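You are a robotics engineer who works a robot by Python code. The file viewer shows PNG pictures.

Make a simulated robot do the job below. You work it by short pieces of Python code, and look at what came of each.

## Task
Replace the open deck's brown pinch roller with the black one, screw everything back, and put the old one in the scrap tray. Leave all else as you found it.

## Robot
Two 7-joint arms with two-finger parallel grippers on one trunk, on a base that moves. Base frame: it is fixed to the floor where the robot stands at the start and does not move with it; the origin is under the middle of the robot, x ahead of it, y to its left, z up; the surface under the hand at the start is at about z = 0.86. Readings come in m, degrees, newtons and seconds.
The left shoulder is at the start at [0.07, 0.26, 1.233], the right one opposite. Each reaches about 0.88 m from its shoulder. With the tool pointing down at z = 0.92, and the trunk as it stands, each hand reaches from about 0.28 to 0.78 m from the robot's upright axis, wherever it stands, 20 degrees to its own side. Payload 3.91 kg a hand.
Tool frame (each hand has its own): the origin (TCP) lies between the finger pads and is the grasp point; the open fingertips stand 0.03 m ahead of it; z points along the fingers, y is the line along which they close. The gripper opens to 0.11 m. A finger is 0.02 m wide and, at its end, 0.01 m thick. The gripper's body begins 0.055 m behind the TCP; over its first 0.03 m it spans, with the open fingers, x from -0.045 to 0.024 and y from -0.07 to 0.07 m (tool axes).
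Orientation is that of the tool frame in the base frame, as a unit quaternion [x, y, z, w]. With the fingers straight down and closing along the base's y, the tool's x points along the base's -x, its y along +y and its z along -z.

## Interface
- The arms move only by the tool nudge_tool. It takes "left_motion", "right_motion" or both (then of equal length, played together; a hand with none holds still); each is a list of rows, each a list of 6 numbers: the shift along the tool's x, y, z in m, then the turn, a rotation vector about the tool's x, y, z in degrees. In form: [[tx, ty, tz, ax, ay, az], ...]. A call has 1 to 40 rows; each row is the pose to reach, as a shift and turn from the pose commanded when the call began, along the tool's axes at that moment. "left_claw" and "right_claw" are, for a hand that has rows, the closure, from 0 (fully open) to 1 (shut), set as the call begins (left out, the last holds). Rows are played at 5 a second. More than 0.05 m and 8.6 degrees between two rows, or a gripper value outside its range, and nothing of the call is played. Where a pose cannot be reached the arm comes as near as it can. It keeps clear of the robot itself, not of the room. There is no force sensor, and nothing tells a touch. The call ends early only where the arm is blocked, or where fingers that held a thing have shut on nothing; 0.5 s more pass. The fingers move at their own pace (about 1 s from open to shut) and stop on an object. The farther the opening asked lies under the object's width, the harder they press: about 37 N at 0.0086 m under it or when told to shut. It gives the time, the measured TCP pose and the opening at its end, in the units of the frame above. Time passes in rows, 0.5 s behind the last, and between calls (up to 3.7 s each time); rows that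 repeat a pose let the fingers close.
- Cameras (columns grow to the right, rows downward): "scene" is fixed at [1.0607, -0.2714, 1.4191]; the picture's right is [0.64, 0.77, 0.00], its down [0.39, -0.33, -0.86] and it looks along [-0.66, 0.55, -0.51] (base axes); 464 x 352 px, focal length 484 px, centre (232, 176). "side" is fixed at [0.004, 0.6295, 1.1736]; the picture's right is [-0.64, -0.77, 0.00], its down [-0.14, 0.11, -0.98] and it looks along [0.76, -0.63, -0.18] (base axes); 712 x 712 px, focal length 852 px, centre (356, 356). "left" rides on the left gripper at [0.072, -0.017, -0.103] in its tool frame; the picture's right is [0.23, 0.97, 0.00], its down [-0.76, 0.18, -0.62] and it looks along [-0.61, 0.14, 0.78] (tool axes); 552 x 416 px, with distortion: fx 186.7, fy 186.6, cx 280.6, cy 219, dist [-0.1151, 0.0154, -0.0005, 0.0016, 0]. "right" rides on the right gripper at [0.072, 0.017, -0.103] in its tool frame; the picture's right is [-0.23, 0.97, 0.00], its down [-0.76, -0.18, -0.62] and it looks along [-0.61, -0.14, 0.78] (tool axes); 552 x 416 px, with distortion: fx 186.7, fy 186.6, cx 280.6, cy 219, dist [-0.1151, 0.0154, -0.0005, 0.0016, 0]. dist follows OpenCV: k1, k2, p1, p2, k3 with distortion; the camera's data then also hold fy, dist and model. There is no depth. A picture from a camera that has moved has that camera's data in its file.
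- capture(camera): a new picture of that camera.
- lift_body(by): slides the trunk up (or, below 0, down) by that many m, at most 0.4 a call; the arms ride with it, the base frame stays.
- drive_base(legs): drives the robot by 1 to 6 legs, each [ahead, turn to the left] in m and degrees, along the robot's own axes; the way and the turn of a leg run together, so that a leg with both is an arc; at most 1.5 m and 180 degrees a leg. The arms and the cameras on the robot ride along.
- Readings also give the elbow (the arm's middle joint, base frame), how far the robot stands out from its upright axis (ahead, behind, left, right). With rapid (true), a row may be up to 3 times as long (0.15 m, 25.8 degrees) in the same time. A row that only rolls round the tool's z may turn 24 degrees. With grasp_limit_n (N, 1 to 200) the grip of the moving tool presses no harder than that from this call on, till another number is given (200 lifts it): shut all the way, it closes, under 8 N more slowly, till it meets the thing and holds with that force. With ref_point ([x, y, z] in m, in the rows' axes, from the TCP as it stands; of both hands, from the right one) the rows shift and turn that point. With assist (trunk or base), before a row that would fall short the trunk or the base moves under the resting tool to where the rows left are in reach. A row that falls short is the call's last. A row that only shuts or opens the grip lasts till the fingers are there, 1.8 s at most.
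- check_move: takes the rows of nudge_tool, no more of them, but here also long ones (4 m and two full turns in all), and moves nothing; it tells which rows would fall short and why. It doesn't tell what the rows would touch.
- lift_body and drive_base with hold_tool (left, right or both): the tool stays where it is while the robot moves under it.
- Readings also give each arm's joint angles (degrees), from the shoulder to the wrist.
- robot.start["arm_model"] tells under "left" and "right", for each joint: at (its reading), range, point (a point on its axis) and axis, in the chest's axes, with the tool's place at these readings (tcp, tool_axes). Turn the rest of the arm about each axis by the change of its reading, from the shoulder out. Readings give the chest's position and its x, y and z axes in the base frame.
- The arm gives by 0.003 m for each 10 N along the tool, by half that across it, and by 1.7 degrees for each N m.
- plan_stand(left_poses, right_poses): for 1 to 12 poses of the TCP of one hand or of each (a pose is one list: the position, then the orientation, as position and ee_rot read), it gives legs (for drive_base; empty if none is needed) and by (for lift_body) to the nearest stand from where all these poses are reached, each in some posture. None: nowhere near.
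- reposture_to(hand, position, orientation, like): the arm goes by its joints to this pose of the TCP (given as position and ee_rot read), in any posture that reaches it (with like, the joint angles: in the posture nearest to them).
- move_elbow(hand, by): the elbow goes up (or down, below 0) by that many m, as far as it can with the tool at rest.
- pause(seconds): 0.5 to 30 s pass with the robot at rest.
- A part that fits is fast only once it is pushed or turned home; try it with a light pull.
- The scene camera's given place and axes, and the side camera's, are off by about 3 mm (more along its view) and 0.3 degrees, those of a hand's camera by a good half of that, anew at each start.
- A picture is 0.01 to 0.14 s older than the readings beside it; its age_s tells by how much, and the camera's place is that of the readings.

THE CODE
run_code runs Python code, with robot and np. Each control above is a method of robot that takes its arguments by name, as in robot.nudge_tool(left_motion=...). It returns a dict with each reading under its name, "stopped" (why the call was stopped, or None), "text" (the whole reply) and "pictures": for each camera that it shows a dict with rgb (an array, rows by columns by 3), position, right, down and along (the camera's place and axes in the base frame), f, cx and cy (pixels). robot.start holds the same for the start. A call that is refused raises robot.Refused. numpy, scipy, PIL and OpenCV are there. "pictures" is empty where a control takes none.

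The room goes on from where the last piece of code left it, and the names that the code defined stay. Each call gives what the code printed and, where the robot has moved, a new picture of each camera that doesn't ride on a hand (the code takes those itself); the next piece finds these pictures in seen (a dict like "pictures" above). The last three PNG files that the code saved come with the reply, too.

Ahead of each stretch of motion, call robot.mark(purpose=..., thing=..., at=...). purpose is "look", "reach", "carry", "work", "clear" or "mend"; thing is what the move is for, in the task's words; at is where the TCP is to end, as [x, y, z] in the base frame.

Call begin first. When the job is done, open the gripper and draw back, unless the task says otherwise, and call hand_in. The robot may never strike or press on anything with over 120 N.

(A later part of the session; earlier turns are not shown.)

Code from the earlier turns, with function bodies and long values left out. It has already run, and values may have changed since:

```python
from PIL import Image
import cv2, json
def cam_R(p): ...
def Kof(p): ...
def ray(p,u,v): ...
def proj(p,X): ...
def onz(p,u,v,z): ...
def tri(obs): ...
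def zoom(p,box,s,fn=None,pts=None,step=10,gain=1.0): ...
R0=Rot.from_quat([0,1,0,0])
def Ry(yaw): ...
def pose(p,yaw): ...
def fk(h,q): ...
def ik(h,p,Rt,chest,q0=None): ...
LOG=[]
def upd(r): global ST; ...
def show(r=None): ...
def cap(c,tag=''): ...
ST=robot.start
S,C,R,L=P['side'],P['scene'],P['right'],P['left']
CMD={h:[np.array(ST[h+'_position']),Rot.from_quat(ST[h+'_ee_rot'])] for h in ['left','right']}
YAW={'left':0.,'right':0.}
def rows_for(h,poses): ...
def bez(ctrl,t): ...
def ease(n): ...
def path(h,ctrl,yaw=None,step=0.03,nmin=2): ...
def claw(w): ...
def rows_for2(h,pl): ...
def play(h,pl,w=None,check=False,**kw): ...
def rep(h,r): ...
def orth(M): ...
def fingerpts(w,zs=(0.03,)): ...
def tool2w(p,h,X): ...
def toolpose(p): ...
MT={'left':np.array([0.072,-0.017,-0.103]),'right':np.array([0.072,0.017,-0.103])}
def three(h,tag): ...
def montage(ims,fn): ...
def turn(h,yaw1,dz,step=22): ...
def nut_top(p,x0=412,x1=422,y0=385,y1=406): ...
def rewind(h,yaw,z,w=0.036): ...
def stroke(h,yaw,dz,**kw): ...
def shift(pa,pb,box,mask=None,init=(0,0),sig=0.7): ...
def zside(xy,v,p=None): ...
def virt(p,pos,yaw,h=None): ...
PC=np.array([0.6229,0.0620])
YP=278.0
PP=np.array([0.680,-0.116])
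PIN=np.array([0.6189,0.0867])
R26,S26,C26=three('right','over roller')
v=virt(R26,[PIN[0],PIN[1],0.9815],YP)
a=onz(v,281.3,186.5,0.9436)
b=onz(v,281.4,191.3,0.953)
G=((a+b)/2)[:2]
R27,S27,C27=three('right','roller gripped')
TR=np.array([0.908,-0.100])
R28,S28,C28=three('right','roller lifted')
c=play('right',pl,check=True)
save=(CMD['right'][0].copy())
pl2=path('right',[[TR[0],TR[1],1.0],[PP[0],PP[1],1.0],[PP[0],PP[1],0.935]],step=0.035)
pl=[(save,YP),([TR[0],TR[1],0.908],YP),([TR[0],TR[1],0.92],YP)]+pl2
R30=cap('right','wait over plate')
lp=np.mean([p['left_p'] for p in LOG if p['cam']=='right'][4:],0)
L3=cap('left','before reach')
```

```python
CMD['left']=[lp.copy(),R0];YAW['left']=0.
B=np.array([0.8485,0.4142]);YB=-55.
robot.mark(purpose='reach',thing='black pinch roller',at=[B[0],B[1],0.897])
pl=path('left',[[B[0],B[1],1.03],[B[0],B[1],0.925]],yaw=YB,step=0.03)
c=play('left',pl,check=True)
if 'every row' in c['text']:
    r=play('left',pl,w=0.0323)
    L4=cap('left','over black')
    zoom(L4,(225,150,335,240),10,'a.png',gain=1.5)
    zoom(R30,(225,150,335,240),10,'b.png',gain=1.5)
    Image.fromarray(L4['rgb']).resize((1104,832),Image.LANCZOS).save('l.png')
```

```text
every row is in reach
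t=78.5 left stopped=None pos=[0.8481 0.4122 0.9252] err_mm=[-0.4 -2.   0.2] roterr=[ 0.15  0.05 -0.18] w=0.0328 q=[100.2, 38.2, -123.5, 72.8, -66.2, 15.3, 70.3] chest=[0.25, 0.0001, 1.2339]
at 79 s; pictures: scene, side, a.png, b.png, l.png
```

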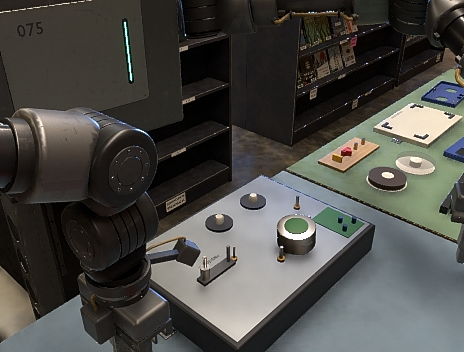

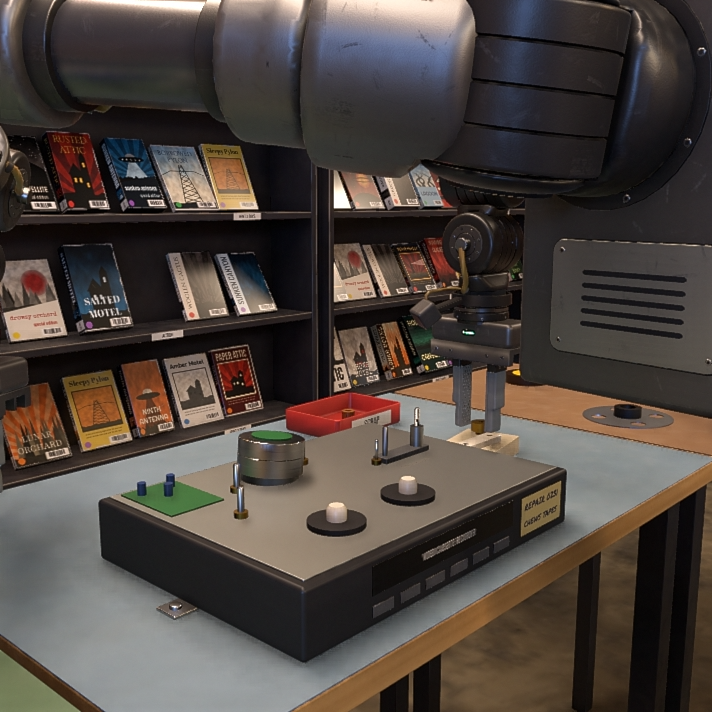

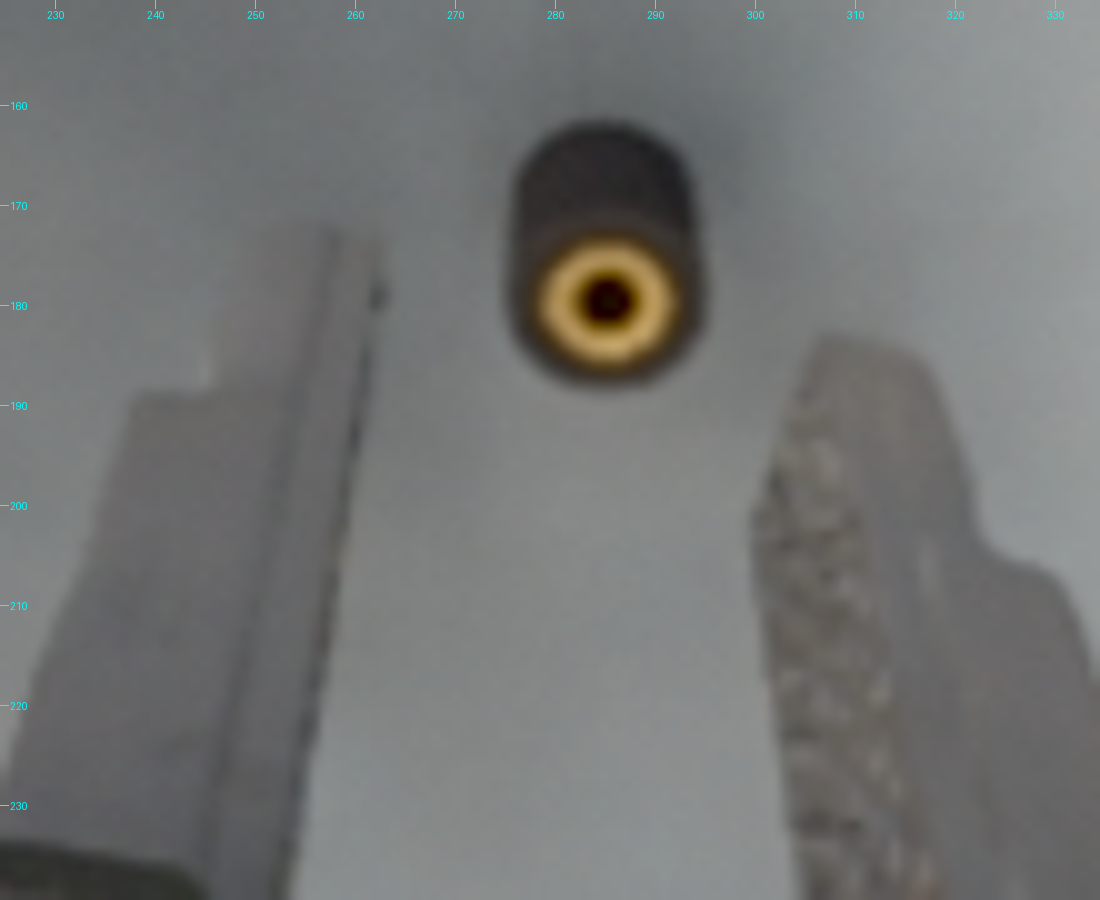

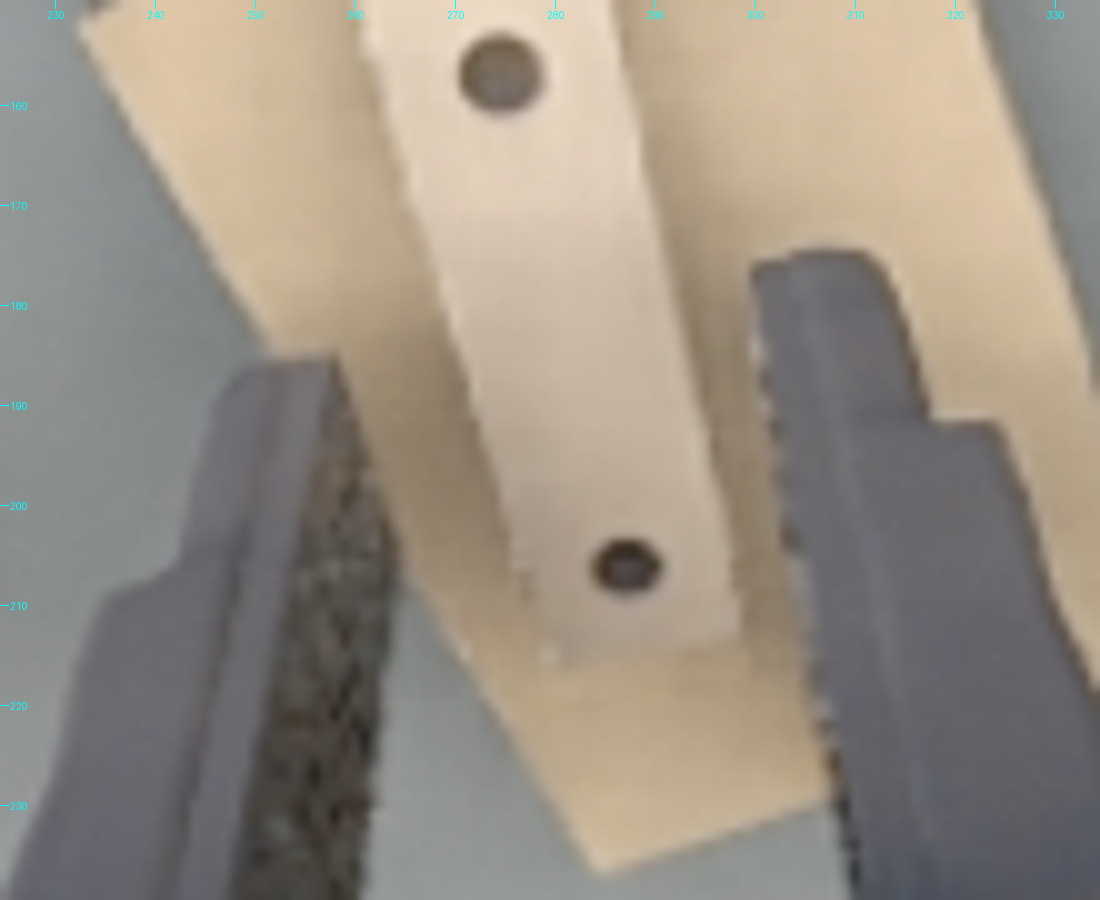

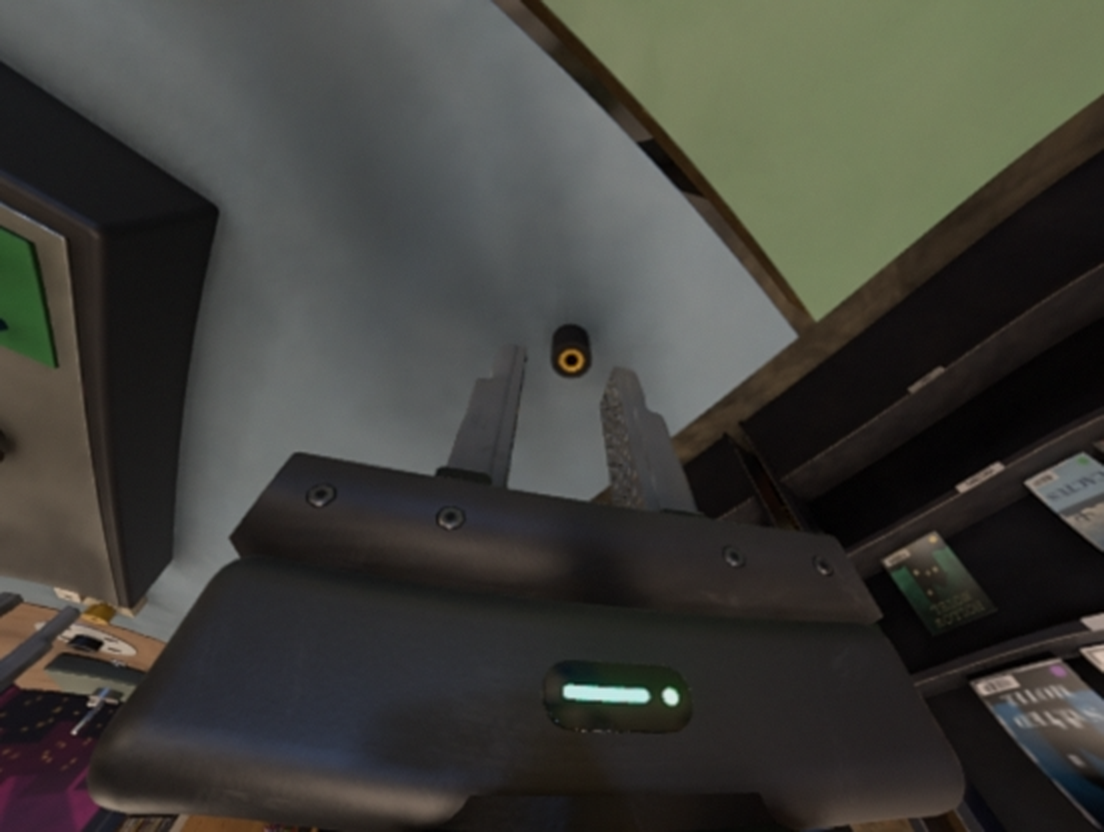

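```python
MT['left']=np.array([0.0728,-0.0185,-0.1042])
v=virt(L4,[B[0],B[1],0.925],YB)
for z in (0.877,0.8795,0.882):
    print(z,onz(v,285.3,179.7,z),np.linalg.norm(onz(v,275.1,179.7,z)-onz(v,295.4,179.7,z)))
v3=virt(L3,lp,0.)
print(tri([(v,285.3,179.7),(v3,307,165.8)]))
B2=onz(v,285.3,179.7,0.8795)[:2]
assert np.linalg.norm(B2-B)<0.006
r=play('left',path('left',[[B2[0],B2[1],0.918],[B2[0],B2[1],0.8975]],step=0.01))
L5=cap('left','at black')
zoom(L5,(225,150,335,240),10,'a.png',gain=1.5,pts=proj(virt(L5,[B2[0],B2[1],0.8975],YB),[[B2[0],B2[1],0.8795]]))
```

```text
0.877 [0.8511 0.4156 0.877 ] 0.018194709348241557
0.8795 [0.8501 0.4164 0.8795] 0.017895847499551643
0.882 [0.8491 0.4171 0.882 ] 0.017596985650861756
(array([0.8502, 0.4157, 0.8772]), [array([-0.51, -0.6 ]), array([-0.08,  0.38])])
t=79.8 left stopped=None pos=[0.8505 0.4166 0.8981] err_mm=[0.41 0.24 0.6 ] roterr=[ 0.15  0.05 -0.18] w=0.0328 q=[96.8, 37.5, -123.5, 70.2, -63.9, 14.5, 69.4] chest=[0.2502, 0.0002, 1.2339]
at 80 s; pictures: scene, side, a.png
```

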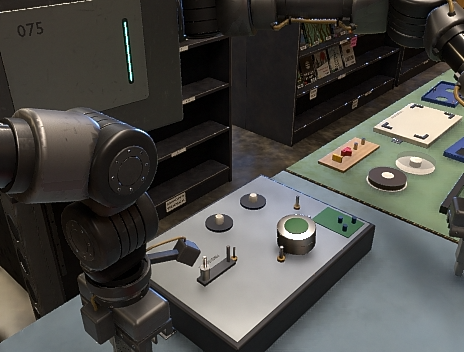

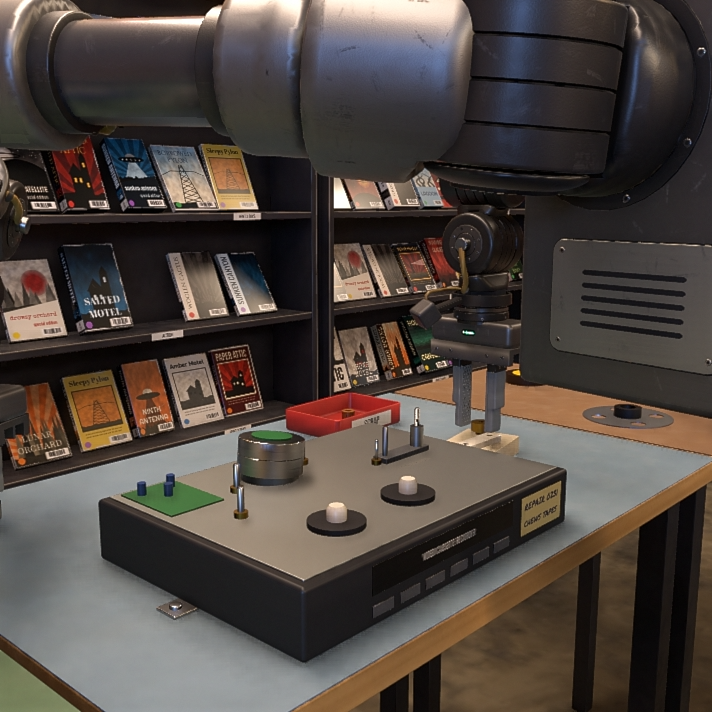

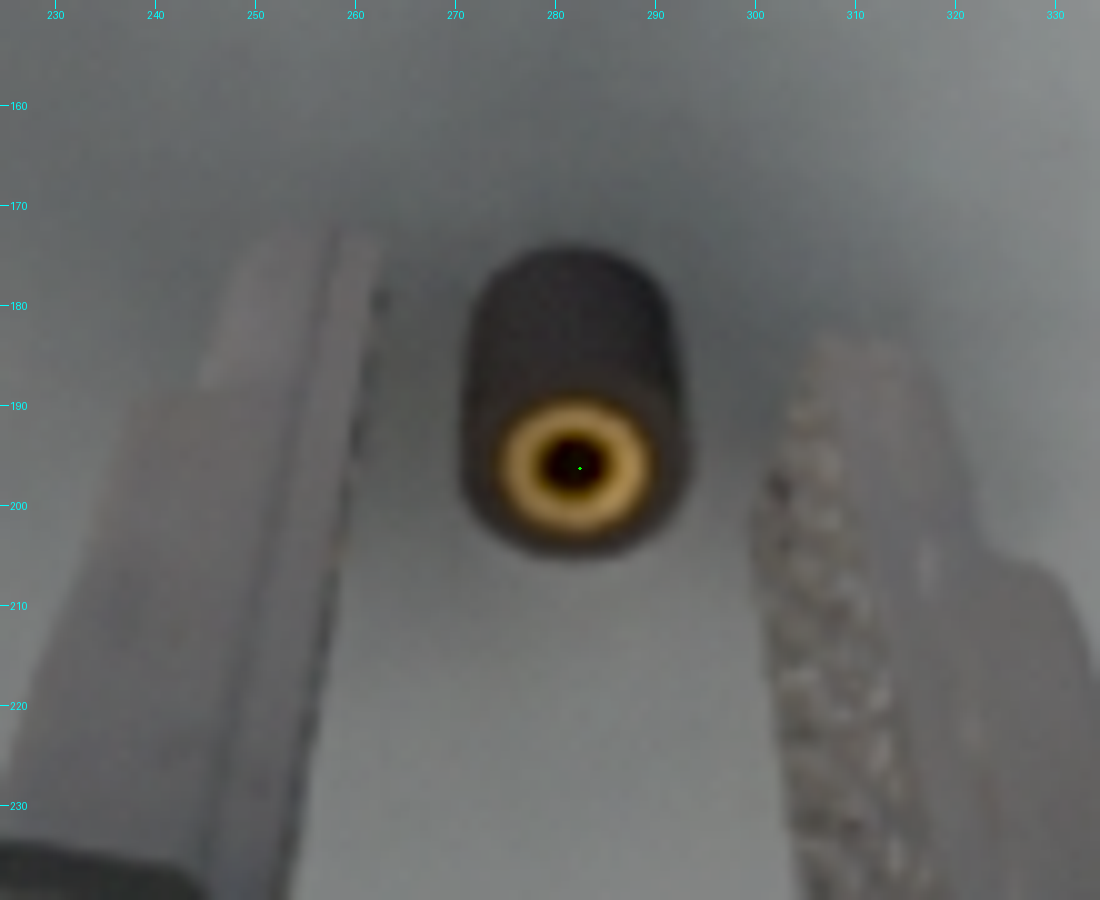

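```python
r=play('left',[([B2[0],B2[1],0.8975],YB)],w=0,grasp_limit_n=15)
L6=cap('left','black gripped')
assert ST['left_gripper_width']>0.012
robot.mark(purpose='carry',thing='black pinch roller',at=[0.619,0.0867,0.9615])
YL=-82.
pl=path('left',[[B2[0],B2[1],1.07],[0.74,0.26,1.07],[G[0],G[1],1.08],[G[0],G[1],1.008]],yaw=YL,step=0.035)
print(np.array([np.r_[p,y] for p,y in pl]))
c=play('left',pl,check=True)
if 'every row' in c['text']:
    r=play('left',pl)
    L7,S31,C31=three('left','black over pin')
    montage([zoom(L6,(245,145,325,240),9,gain=1.5),zoom(L7,(245,145,325,240),9,gain=1.5)],'a.png')
    montage([zoom(S31,(355,370,435,470),9,gain=1.3),zoom(C31,(190,205,255,295),10,gain=1.3)],'b.png')
```

```text
t=81.1 left stopped=None pos=[0.85   0.4167 0.8977] err_mm=[-0.09  0.34  0.2 ] roterr=[ 0.15  0.05 -0.18] w=0.017 q=[96.8, 37.6, -123.5, 70.2, -64.0, 14.6, 69.3] chest=[0.2501, 0.0003, 1.2339]
[[  0.85     0.4162   0.906  -55.45  ]
 [  0.8491   0.415    0.9229 -56.35  ]
 [  0.8458   0.4103   0.9477 -57.7   ]
 [  0.8373   0.3982   0.9782 -59.5   ]
 [  0.8243   0.3797   1.0035 -61.3   ]
 [  0.8083   0.3569   1.0229 -63.1   ]
 [  0.7906   0.3316   1.037  -64.9   ]
 [  0.7719   0.305    1.047  -66.7   ]
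 [  0.7528   0.2778   1.054  -68.5   ]
 [  0.7335   0.2502   1.0584 -70.3   ]
 [  0.714    0.2224   1.0607 -72.1   ]
 [  0.6945   0.1945   1.0608 -73.9   ]
 [  0.6751   0.1667   1.0587 -75.7   ]
 [  0.6558   0.1392   1.0537 -77.5   ]
 [  0.6372   0.1125   1.0441 -79.3   ]
 [  0.6249   0.0949   1.0306 -80.65  ]
 [  0.6198   0.0876   1.0164 -81.55  ]
 [  0.6192   0.0866   1.008  -82.    ]]
every row is in reach
t=85.2 left stopped=None pos=[0.6182 0.0854 1.0073] err_mm=[-0.95 -1.2  -0.7 ] roterr=[-0.09  0.08  0.19] w=0.017 q=[113.1, 9.6, -109.5, 130.7, -63.7, 7.8, 127.1] chest=[0.2503, 0.0004, 1.2344]
at 85 s; pictures: scene, side, a.png, b.png
```

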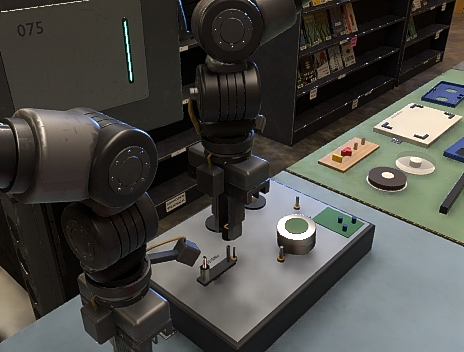

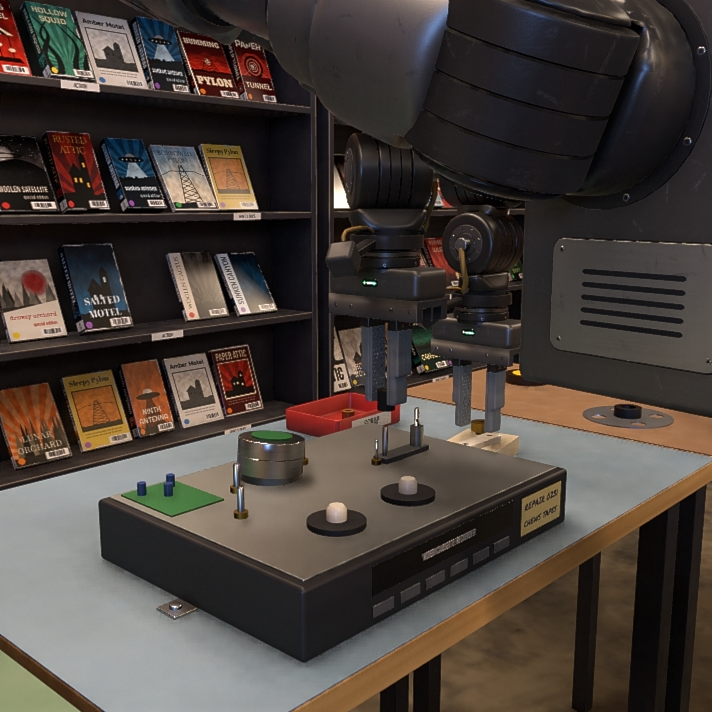

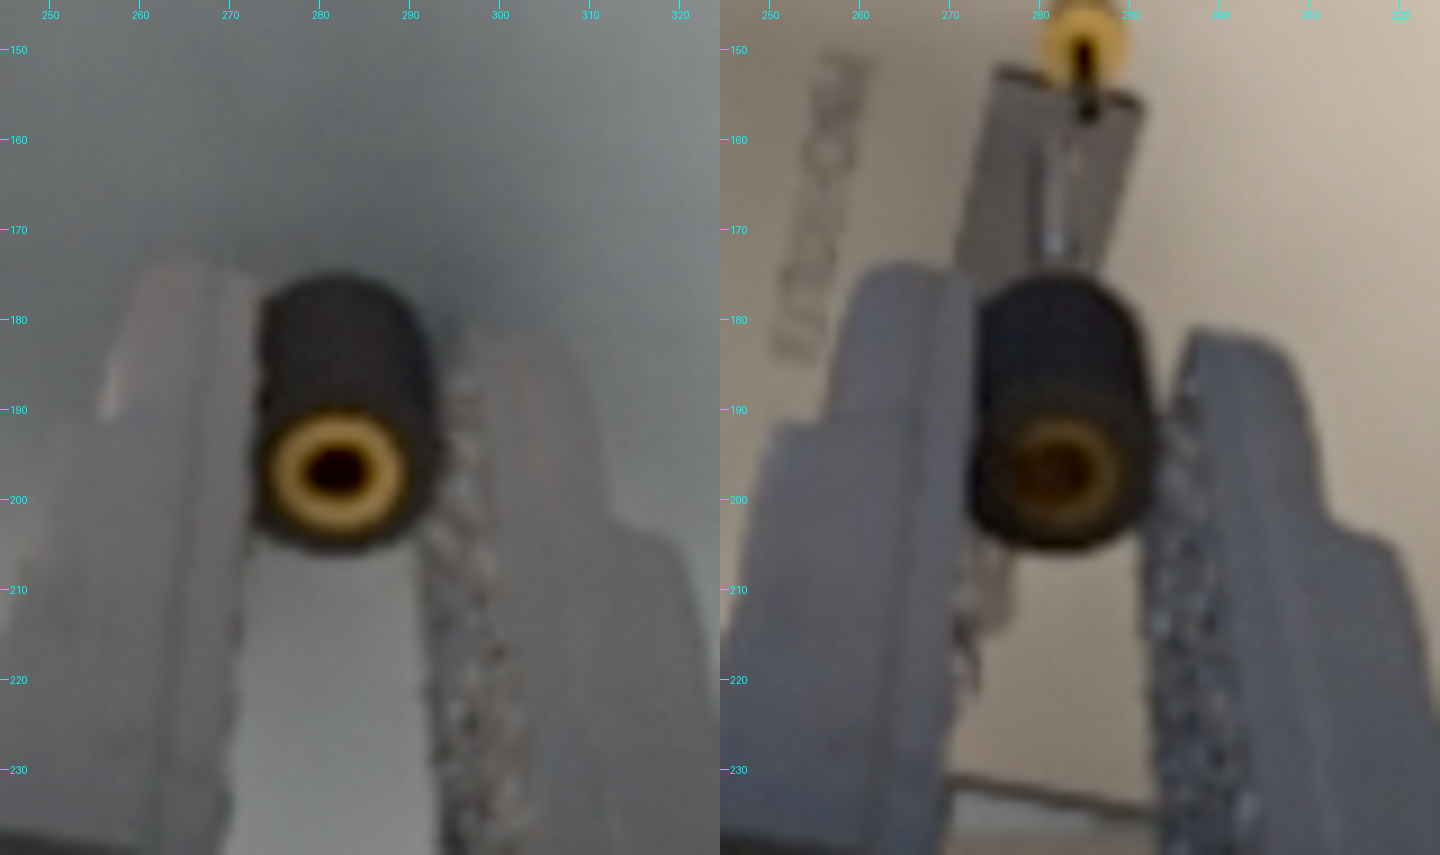

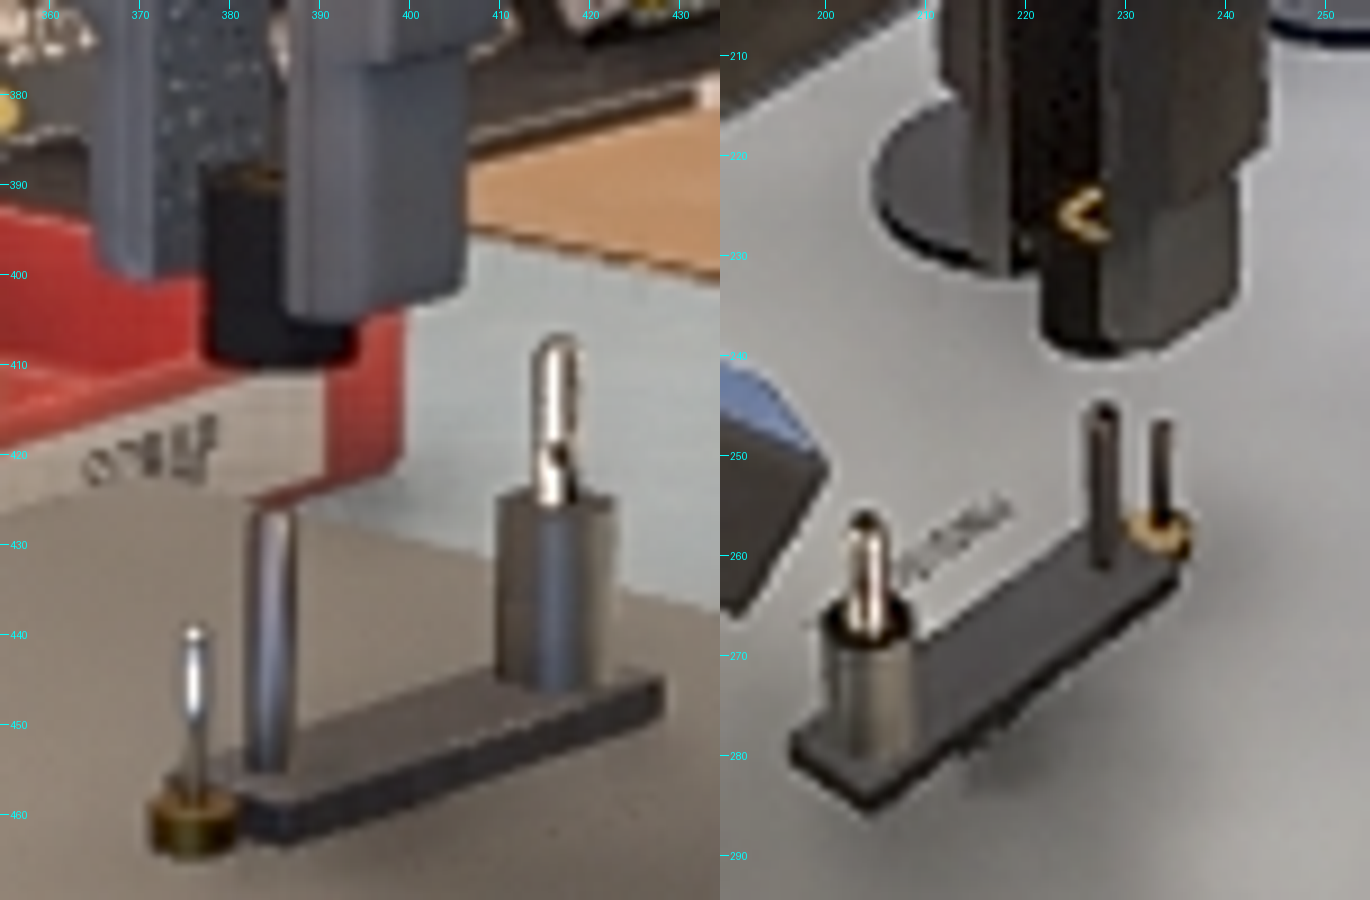

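```python
def blob(p,box,fn,thr=0.5):
    x0,y0,x1,y1=box
    a=cv2.resize(p['rgb'][y0:y1,x0:x1].astype(np.float32),None,fx=8,fy=8,interpolation=cv2.INTER_CUBIC)
    s=fn(a);lo,hi=np.percentile(s,15),np.percentile(s,90);m=(s>lo+(hi-lo)*thr).astype(np.uint8)
    cs,_=cv2.findContours(m,cv2.RETR_EXTERNAL,cv2.CHAIN_APPROX_NONE);c=cv2.convexHull(np.vstack([c for c in cs if len(c)>40]))
    (cx,cy),(w,h),ang=cv2.fitEllipse(c)
    return np.array([x0+(cx+.5)/8-.5,y0+(cy+.5)/8-.5]),w/8,h/8
yel=lambda a:a[...,0]+a[...,1]-2*a[...,2]
print('collar R27',blob(R27,(268,161,288,181),yel));print('collar R28',blob(R28,(268,146,288,164),yel));print('collar L7',blob(L7,(275,140,295,158),yel))
print('bush R28',blob(R28,(271,191,291,209),lambda a:a[...,1]-a[...,2]));print('bush L6',blob(L6,(272,187,292,206),yel));print('bush L7',blob(L7,(272,187,292,206),yel))
zr=zside(G,416.6)+0.02;zl=zside(G,408.3)+0.02
print('tops',zr,zl)
vR=virt(R28,[G[0],G[1],zr+0.0174],YP);vL=virt(L7,[G[0],G[1],zl+0.0185],YL);vR0=virt(R27,[G[0],G[1],0.961],YP)
cR=onz(vR,*blob(R28,(268,146,288,164),yel)[0],0.923);cL=onz(vL,*blob(L7,(275,140,295,158),yel)[0],0.923);cR0=onz(vR0,*blob(R27,(268,161,288,181),yel)[0],0.923)
bR=onz(vR,281.2,200.2,zr);bL=onz(vL,*blob(L6,(272,187,292,206),yel)[0],zl);bR0=onz(vR0,281.7,207.3,0.9531)
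print('collar-roller R28',cR-bR,'collar-pin R27',cR0-bR0,'collar-roller L7',cL-bL)
print('pin top tri',tri([(S31,384.9,426.3),(C31,227.8,245.8)]),'roller top tri',tri([(S31,385.7,389.0),(C31,227.3,225.8)]))
montage([zoom(R28,(262,140,302,215),13,gain=1.5,step=5),zoom(L7,(262,140,302,215),13,gain=1.5,step=5)],'a.png')
montage([zoom(S28,(368,380,403,460),13,gain=1.3,step=5),zoom(S31,(368,380,403,460),13,gain=1.3,step=5)],'b.png')
montage([zoom(C28,(213,215,245,270),18,gain=1.5,step=5),zoom(C31,(213,215,245,270),18,gain=1.5,step=5)],'c.png')
```

```text
collar R27 (array([277.8067, 171.2106]), 12.281881332397461, 12.47386646270752)
collar R28 (array([277.9199, 155.0098]), 10.845574378967285, 11.341623306274414)
collar L7 (array([285.1197, 149.3071]), 10.69476318359375, 11.232064247131348)
bush R28 (array([280.6201, 198.8487]), 14.208762168884277, 17.863304138183594)
bush L6 (array([282.2202, 196.9998]), 12.992657661437988, 14.404101371765137)
bush L7 (array([284.0616, 198.3603]), 12.959688186645508, 17.570749282836914)
tops 0.9830047840084376 0.991462132921285
collar-roller R28 [-0.0019  0.0143 -0.06  ] collar-pin R27 [-0.0017  0.0147 -0.0301] collar-roller L7 [-0.0023  0.0151 -0.0685]
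pin top tri (array([0.6136, 0.0907, 0.9549]), [array([ 0.1, -0. ]), array([0.06, 0.  ])]) roller top tri (array([0.6133, 0.0902, 0.9925]), [array([ 0.1, -0. ]), array([0.07, 0.  ])])
at 85 s; pictures: a.png, b.png, c.png
```

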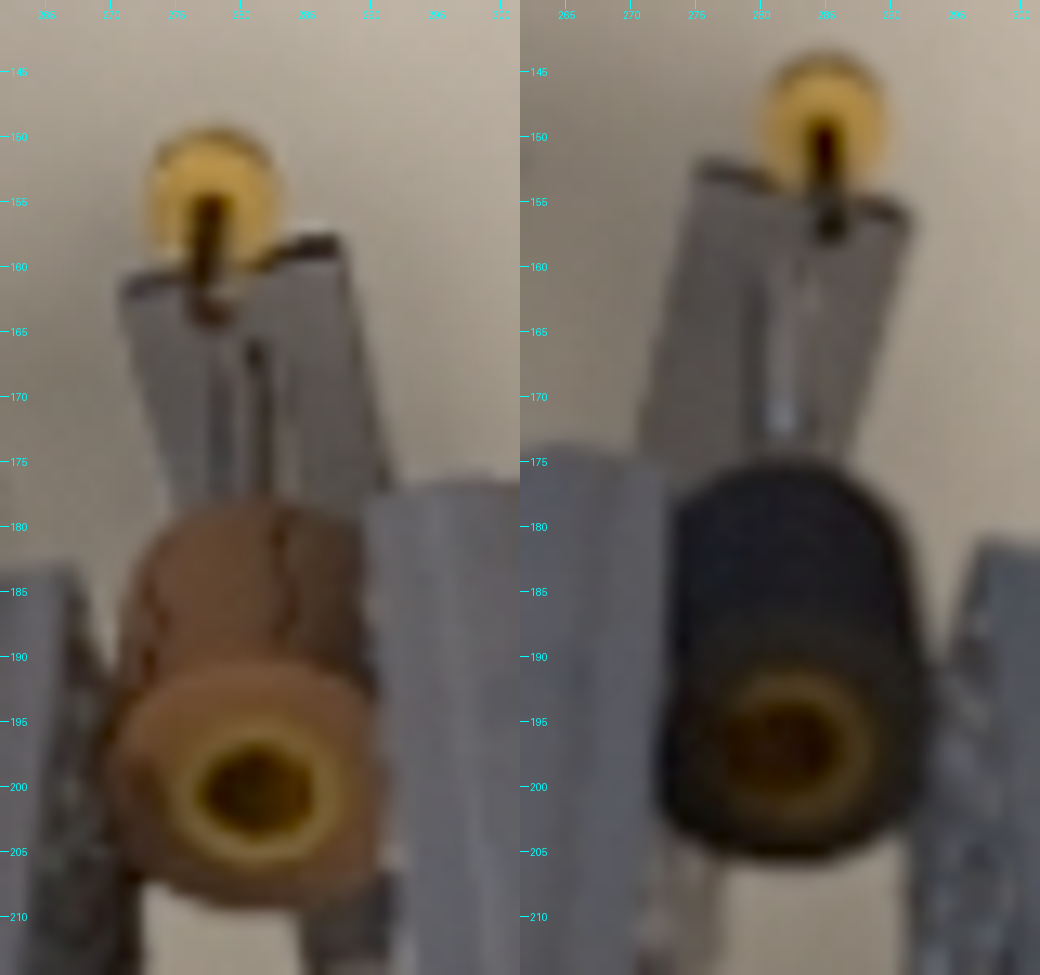

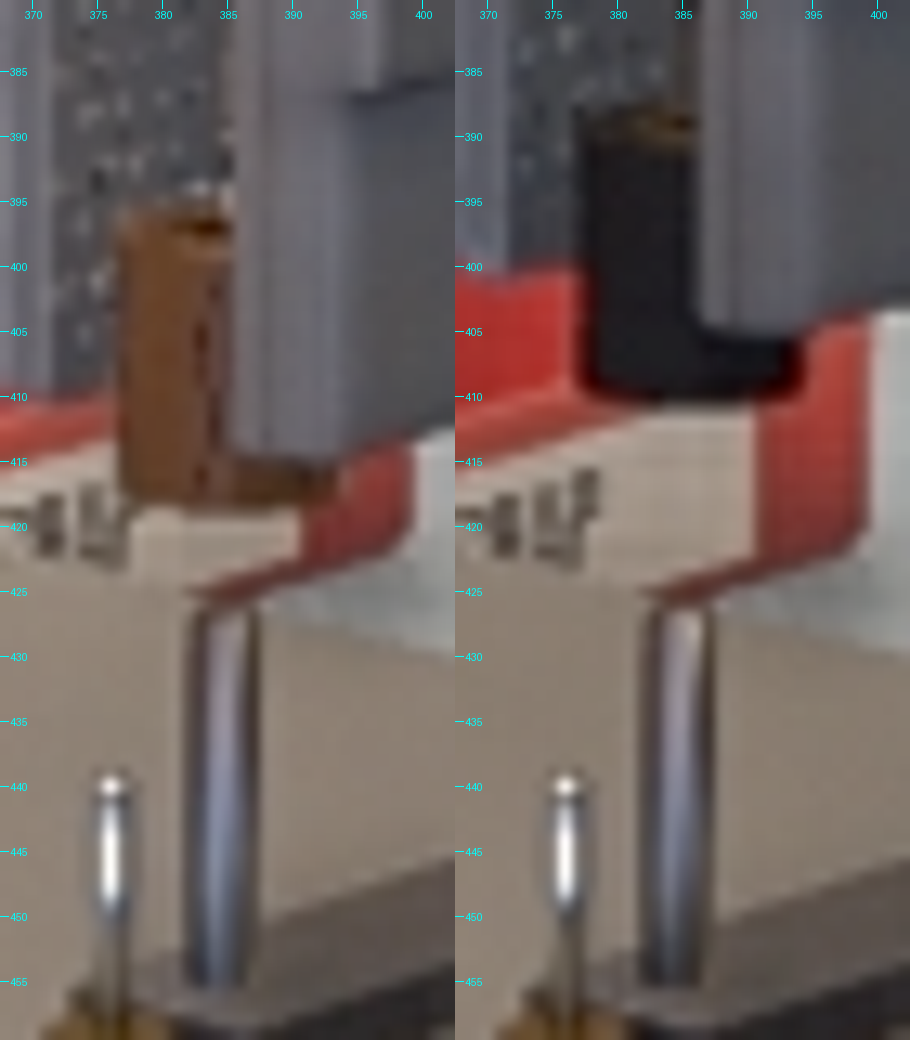

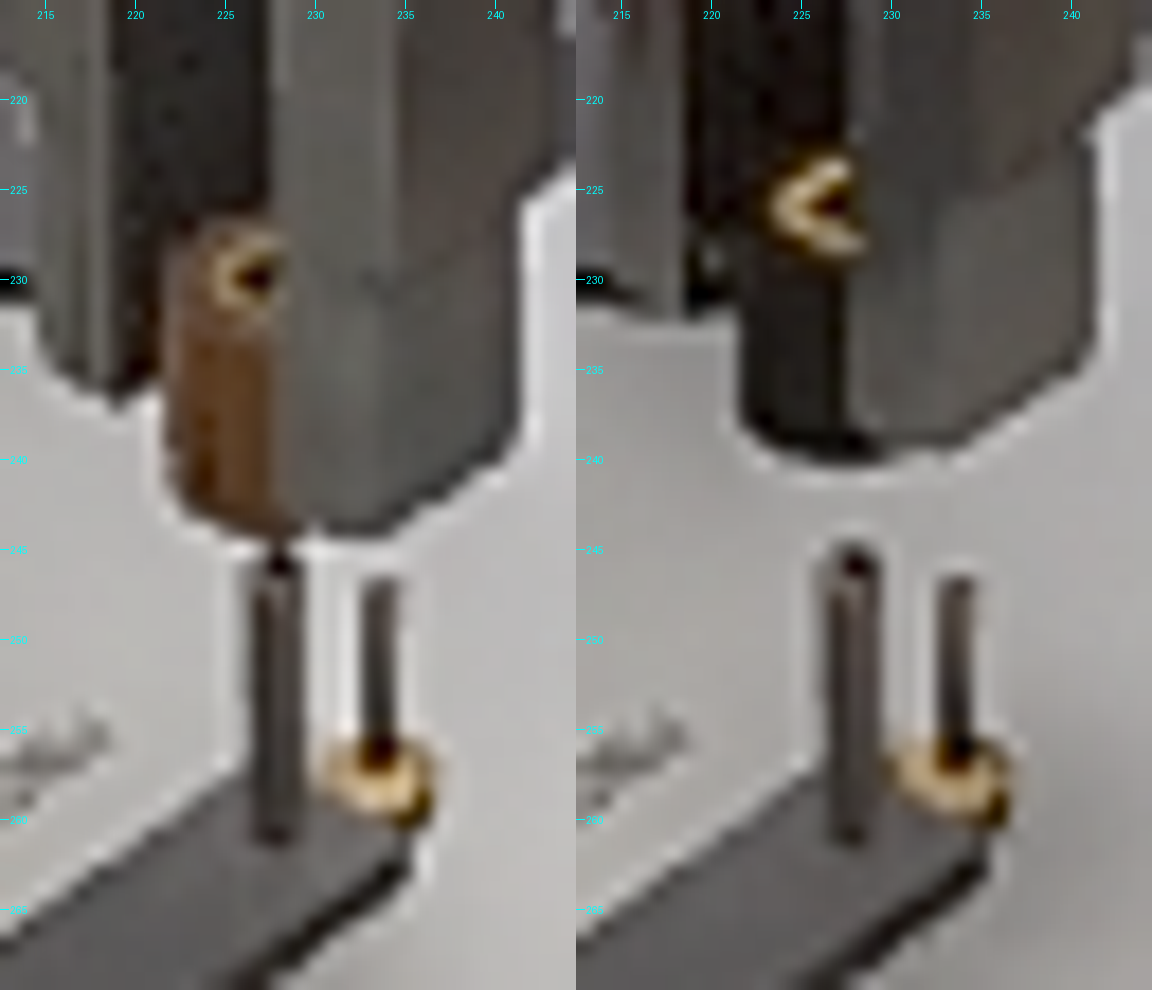

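```python
GL=G+np.array([-0.0002,0.0006])
r=play('left',path('left',[[GL[0],GL[1],1.0],[GL[0],GL[1],0.992]],step=0.007))
L8,S32,C32=three('left','black at pin tip')
montage([zoom(L8,(262,140,302,215),13,gain=1.5,step=5),zoom(S32,(368,380,403,460),13,gain=1.3,step=5),zoom(C32,(213,215,245,270),18,gain=1.5,step=5)],'a.png')
d=shift(S31,S32,(379,360,405,402),init=(0,15.5));print(d,proj(S,[GL[0],GL[1],0.9755])-proj(S,[G[0],G[1],0.9915]))
zl2=zside(G,408.3+d[0][1])+0.02
vL=virt(L8,[GL[0],GL[1],zl2+0.0185],YL)
bb=blob(L8,(275,146,295,164),yel);print(bb,zl2)
print(onz(vL,*bb[0],0.923)-onz(vL,282.2,197,zl2))
```

```text
t=86.4 left stopped=None pos=[0.6188 0.0868 0.9932] err_mm=[-0.15 -0.4   1.2 ] roterr=[0.08 0.09 0.19] w=0.017 q=[110.9, 9.2, -110.7, 130.3, -63.8, 5.3, 126.7] chest=[0.2501, 0.0001, 1.2344]
(array([-0.73, 16.31]), 10.2) [[-0.42  15.939]]
(array([285.286 , 155.0502]), 11.380197525024414, 11.825115203857422) 0.9748139356901445
[-0.0023  0.0148 -0.0518]
at 86 s; pictures: scene, side, a.png
```

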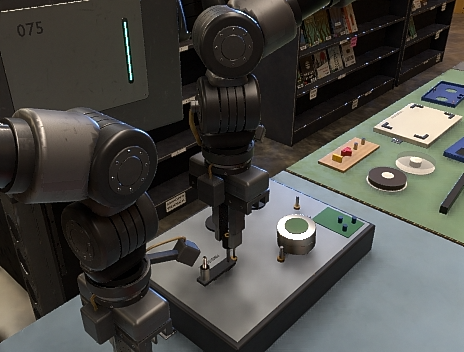

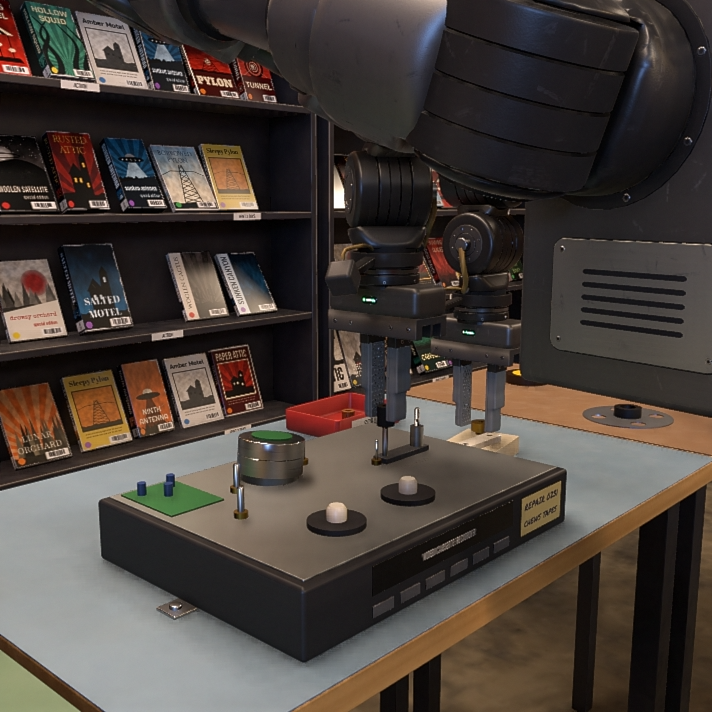

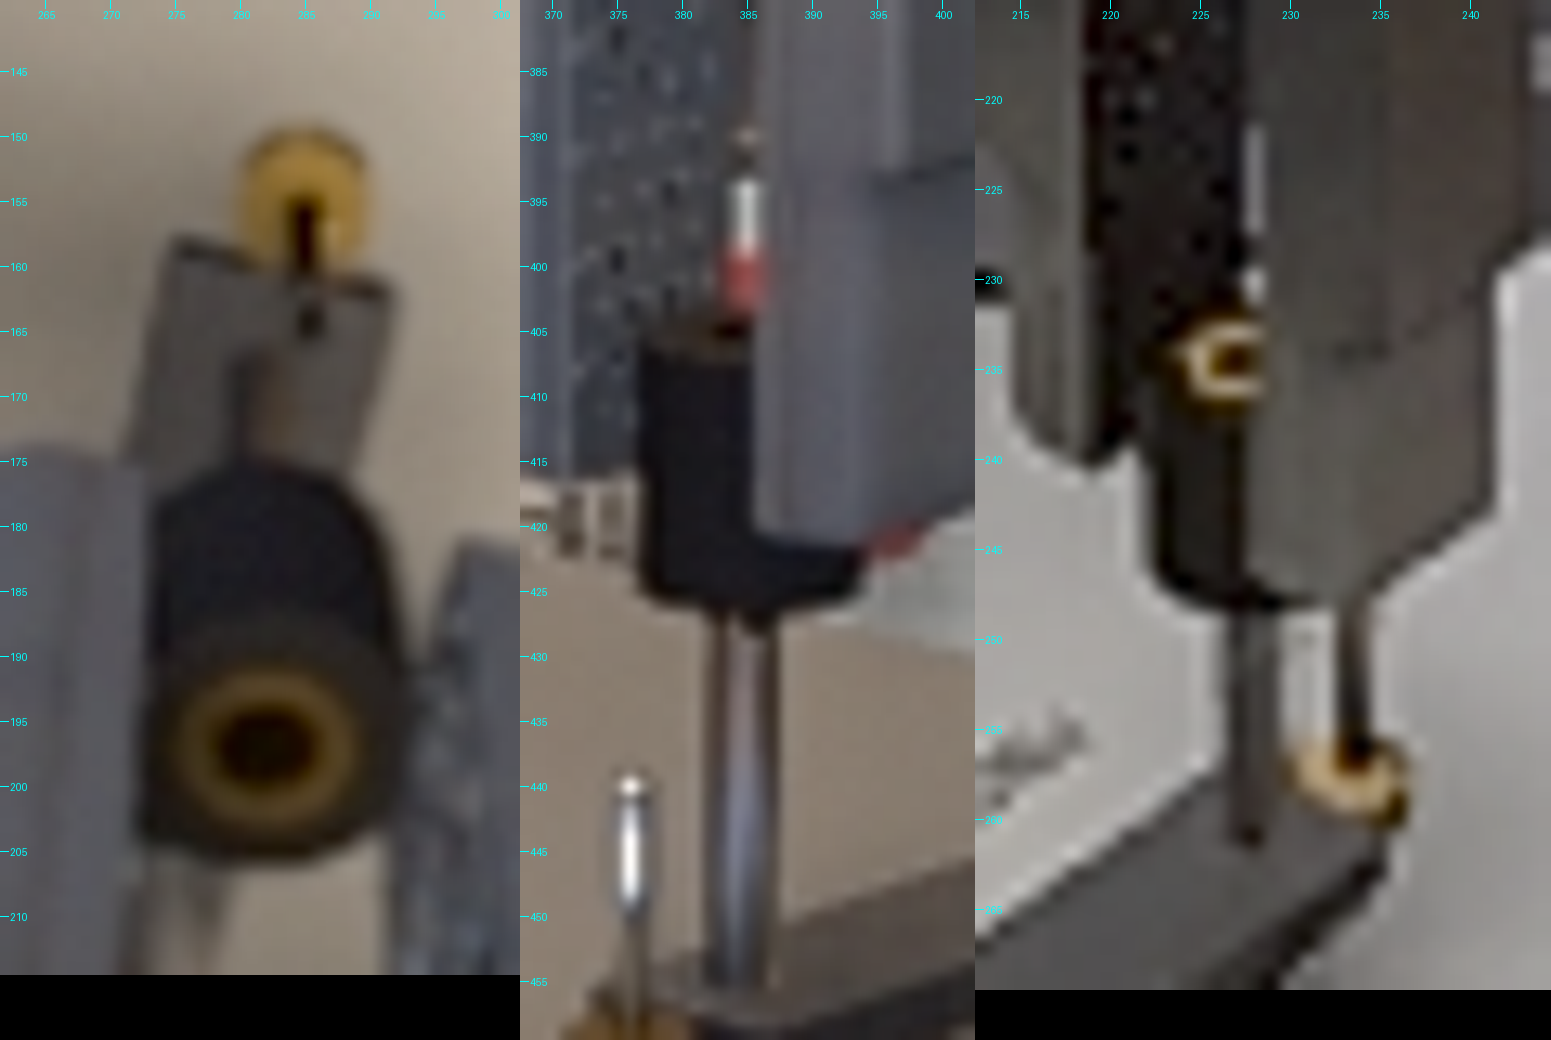

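```python
GL=GL+np.array([-0.0002,0.0002])
r=play('left',[([GL[0],GL[1],z],YL) for z in (0.9905,0.9885,0.9865,0.984)])
L9,S33,C33=three('left','black entered')
d=shift(S32,S33,(387,385,404,420),init=(0,7));print(d)
if d[0][1]>7.0:
    r=play('left',path('left',[[GL[0],GL[1],0.9585]],step=0.006))
    L10,S34,C34=three('left','black down')
    print(shift(S32,S34,(387,385,404,420),init=(0,31)),proj(S,[GL[0],GL[1],0.975-0.0335])-proj(S,[GL[0],GL[1],0.975]))
    montage([zoom(L10,(262,150,302,225),13,gain=1.5,step=5),zoom(S34,(368,390,403,470),13,gain=1.3,step=5),zoom(C34,(213,225,245,280),18,gain=1.5,step=5)],'b.png')
montage([zoom(L9,(262,140,302,215),13,gain=1.5,step=5),zoom(S33,(368,380,403,460),13,gain=1.3,step=5),zoom(C33,(213,215,245,270),18,gain=1.5,step=5)],'a.png')
```

```text
t=87.6 left stopped=None pos=[0.6207 0.0873 0.9855] err_mm=[ 1.95 -0.1   1.5 ] roterr=[0.08 0.09 0.19] w=0.017 q=[109.8, 9.0, -111.3, 130.1, -63.9, 4.0, 126.5] chest=[0.2502, 0.0001, 1.2344]
(array([-0.29,  8.03]), 2.1)
t=89.4 left stopped=None pos=[0.619  0.0872 0.9619] err_mm=[ 0.25 -0.2   3.4 ] roterr=[0.08 0.09 0.11] w=0.017 q=[106.6, 8.3, -113.1, 129.0, -63.9, 0.6, 125.6] chest=[0.2502, 0.0002, 1.2344]
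(array([-0.1 , 31.31]), 4.1) [[-0.2001 32.7814]]
at 89 s; pictures: scene, side, b.png, a.png
```

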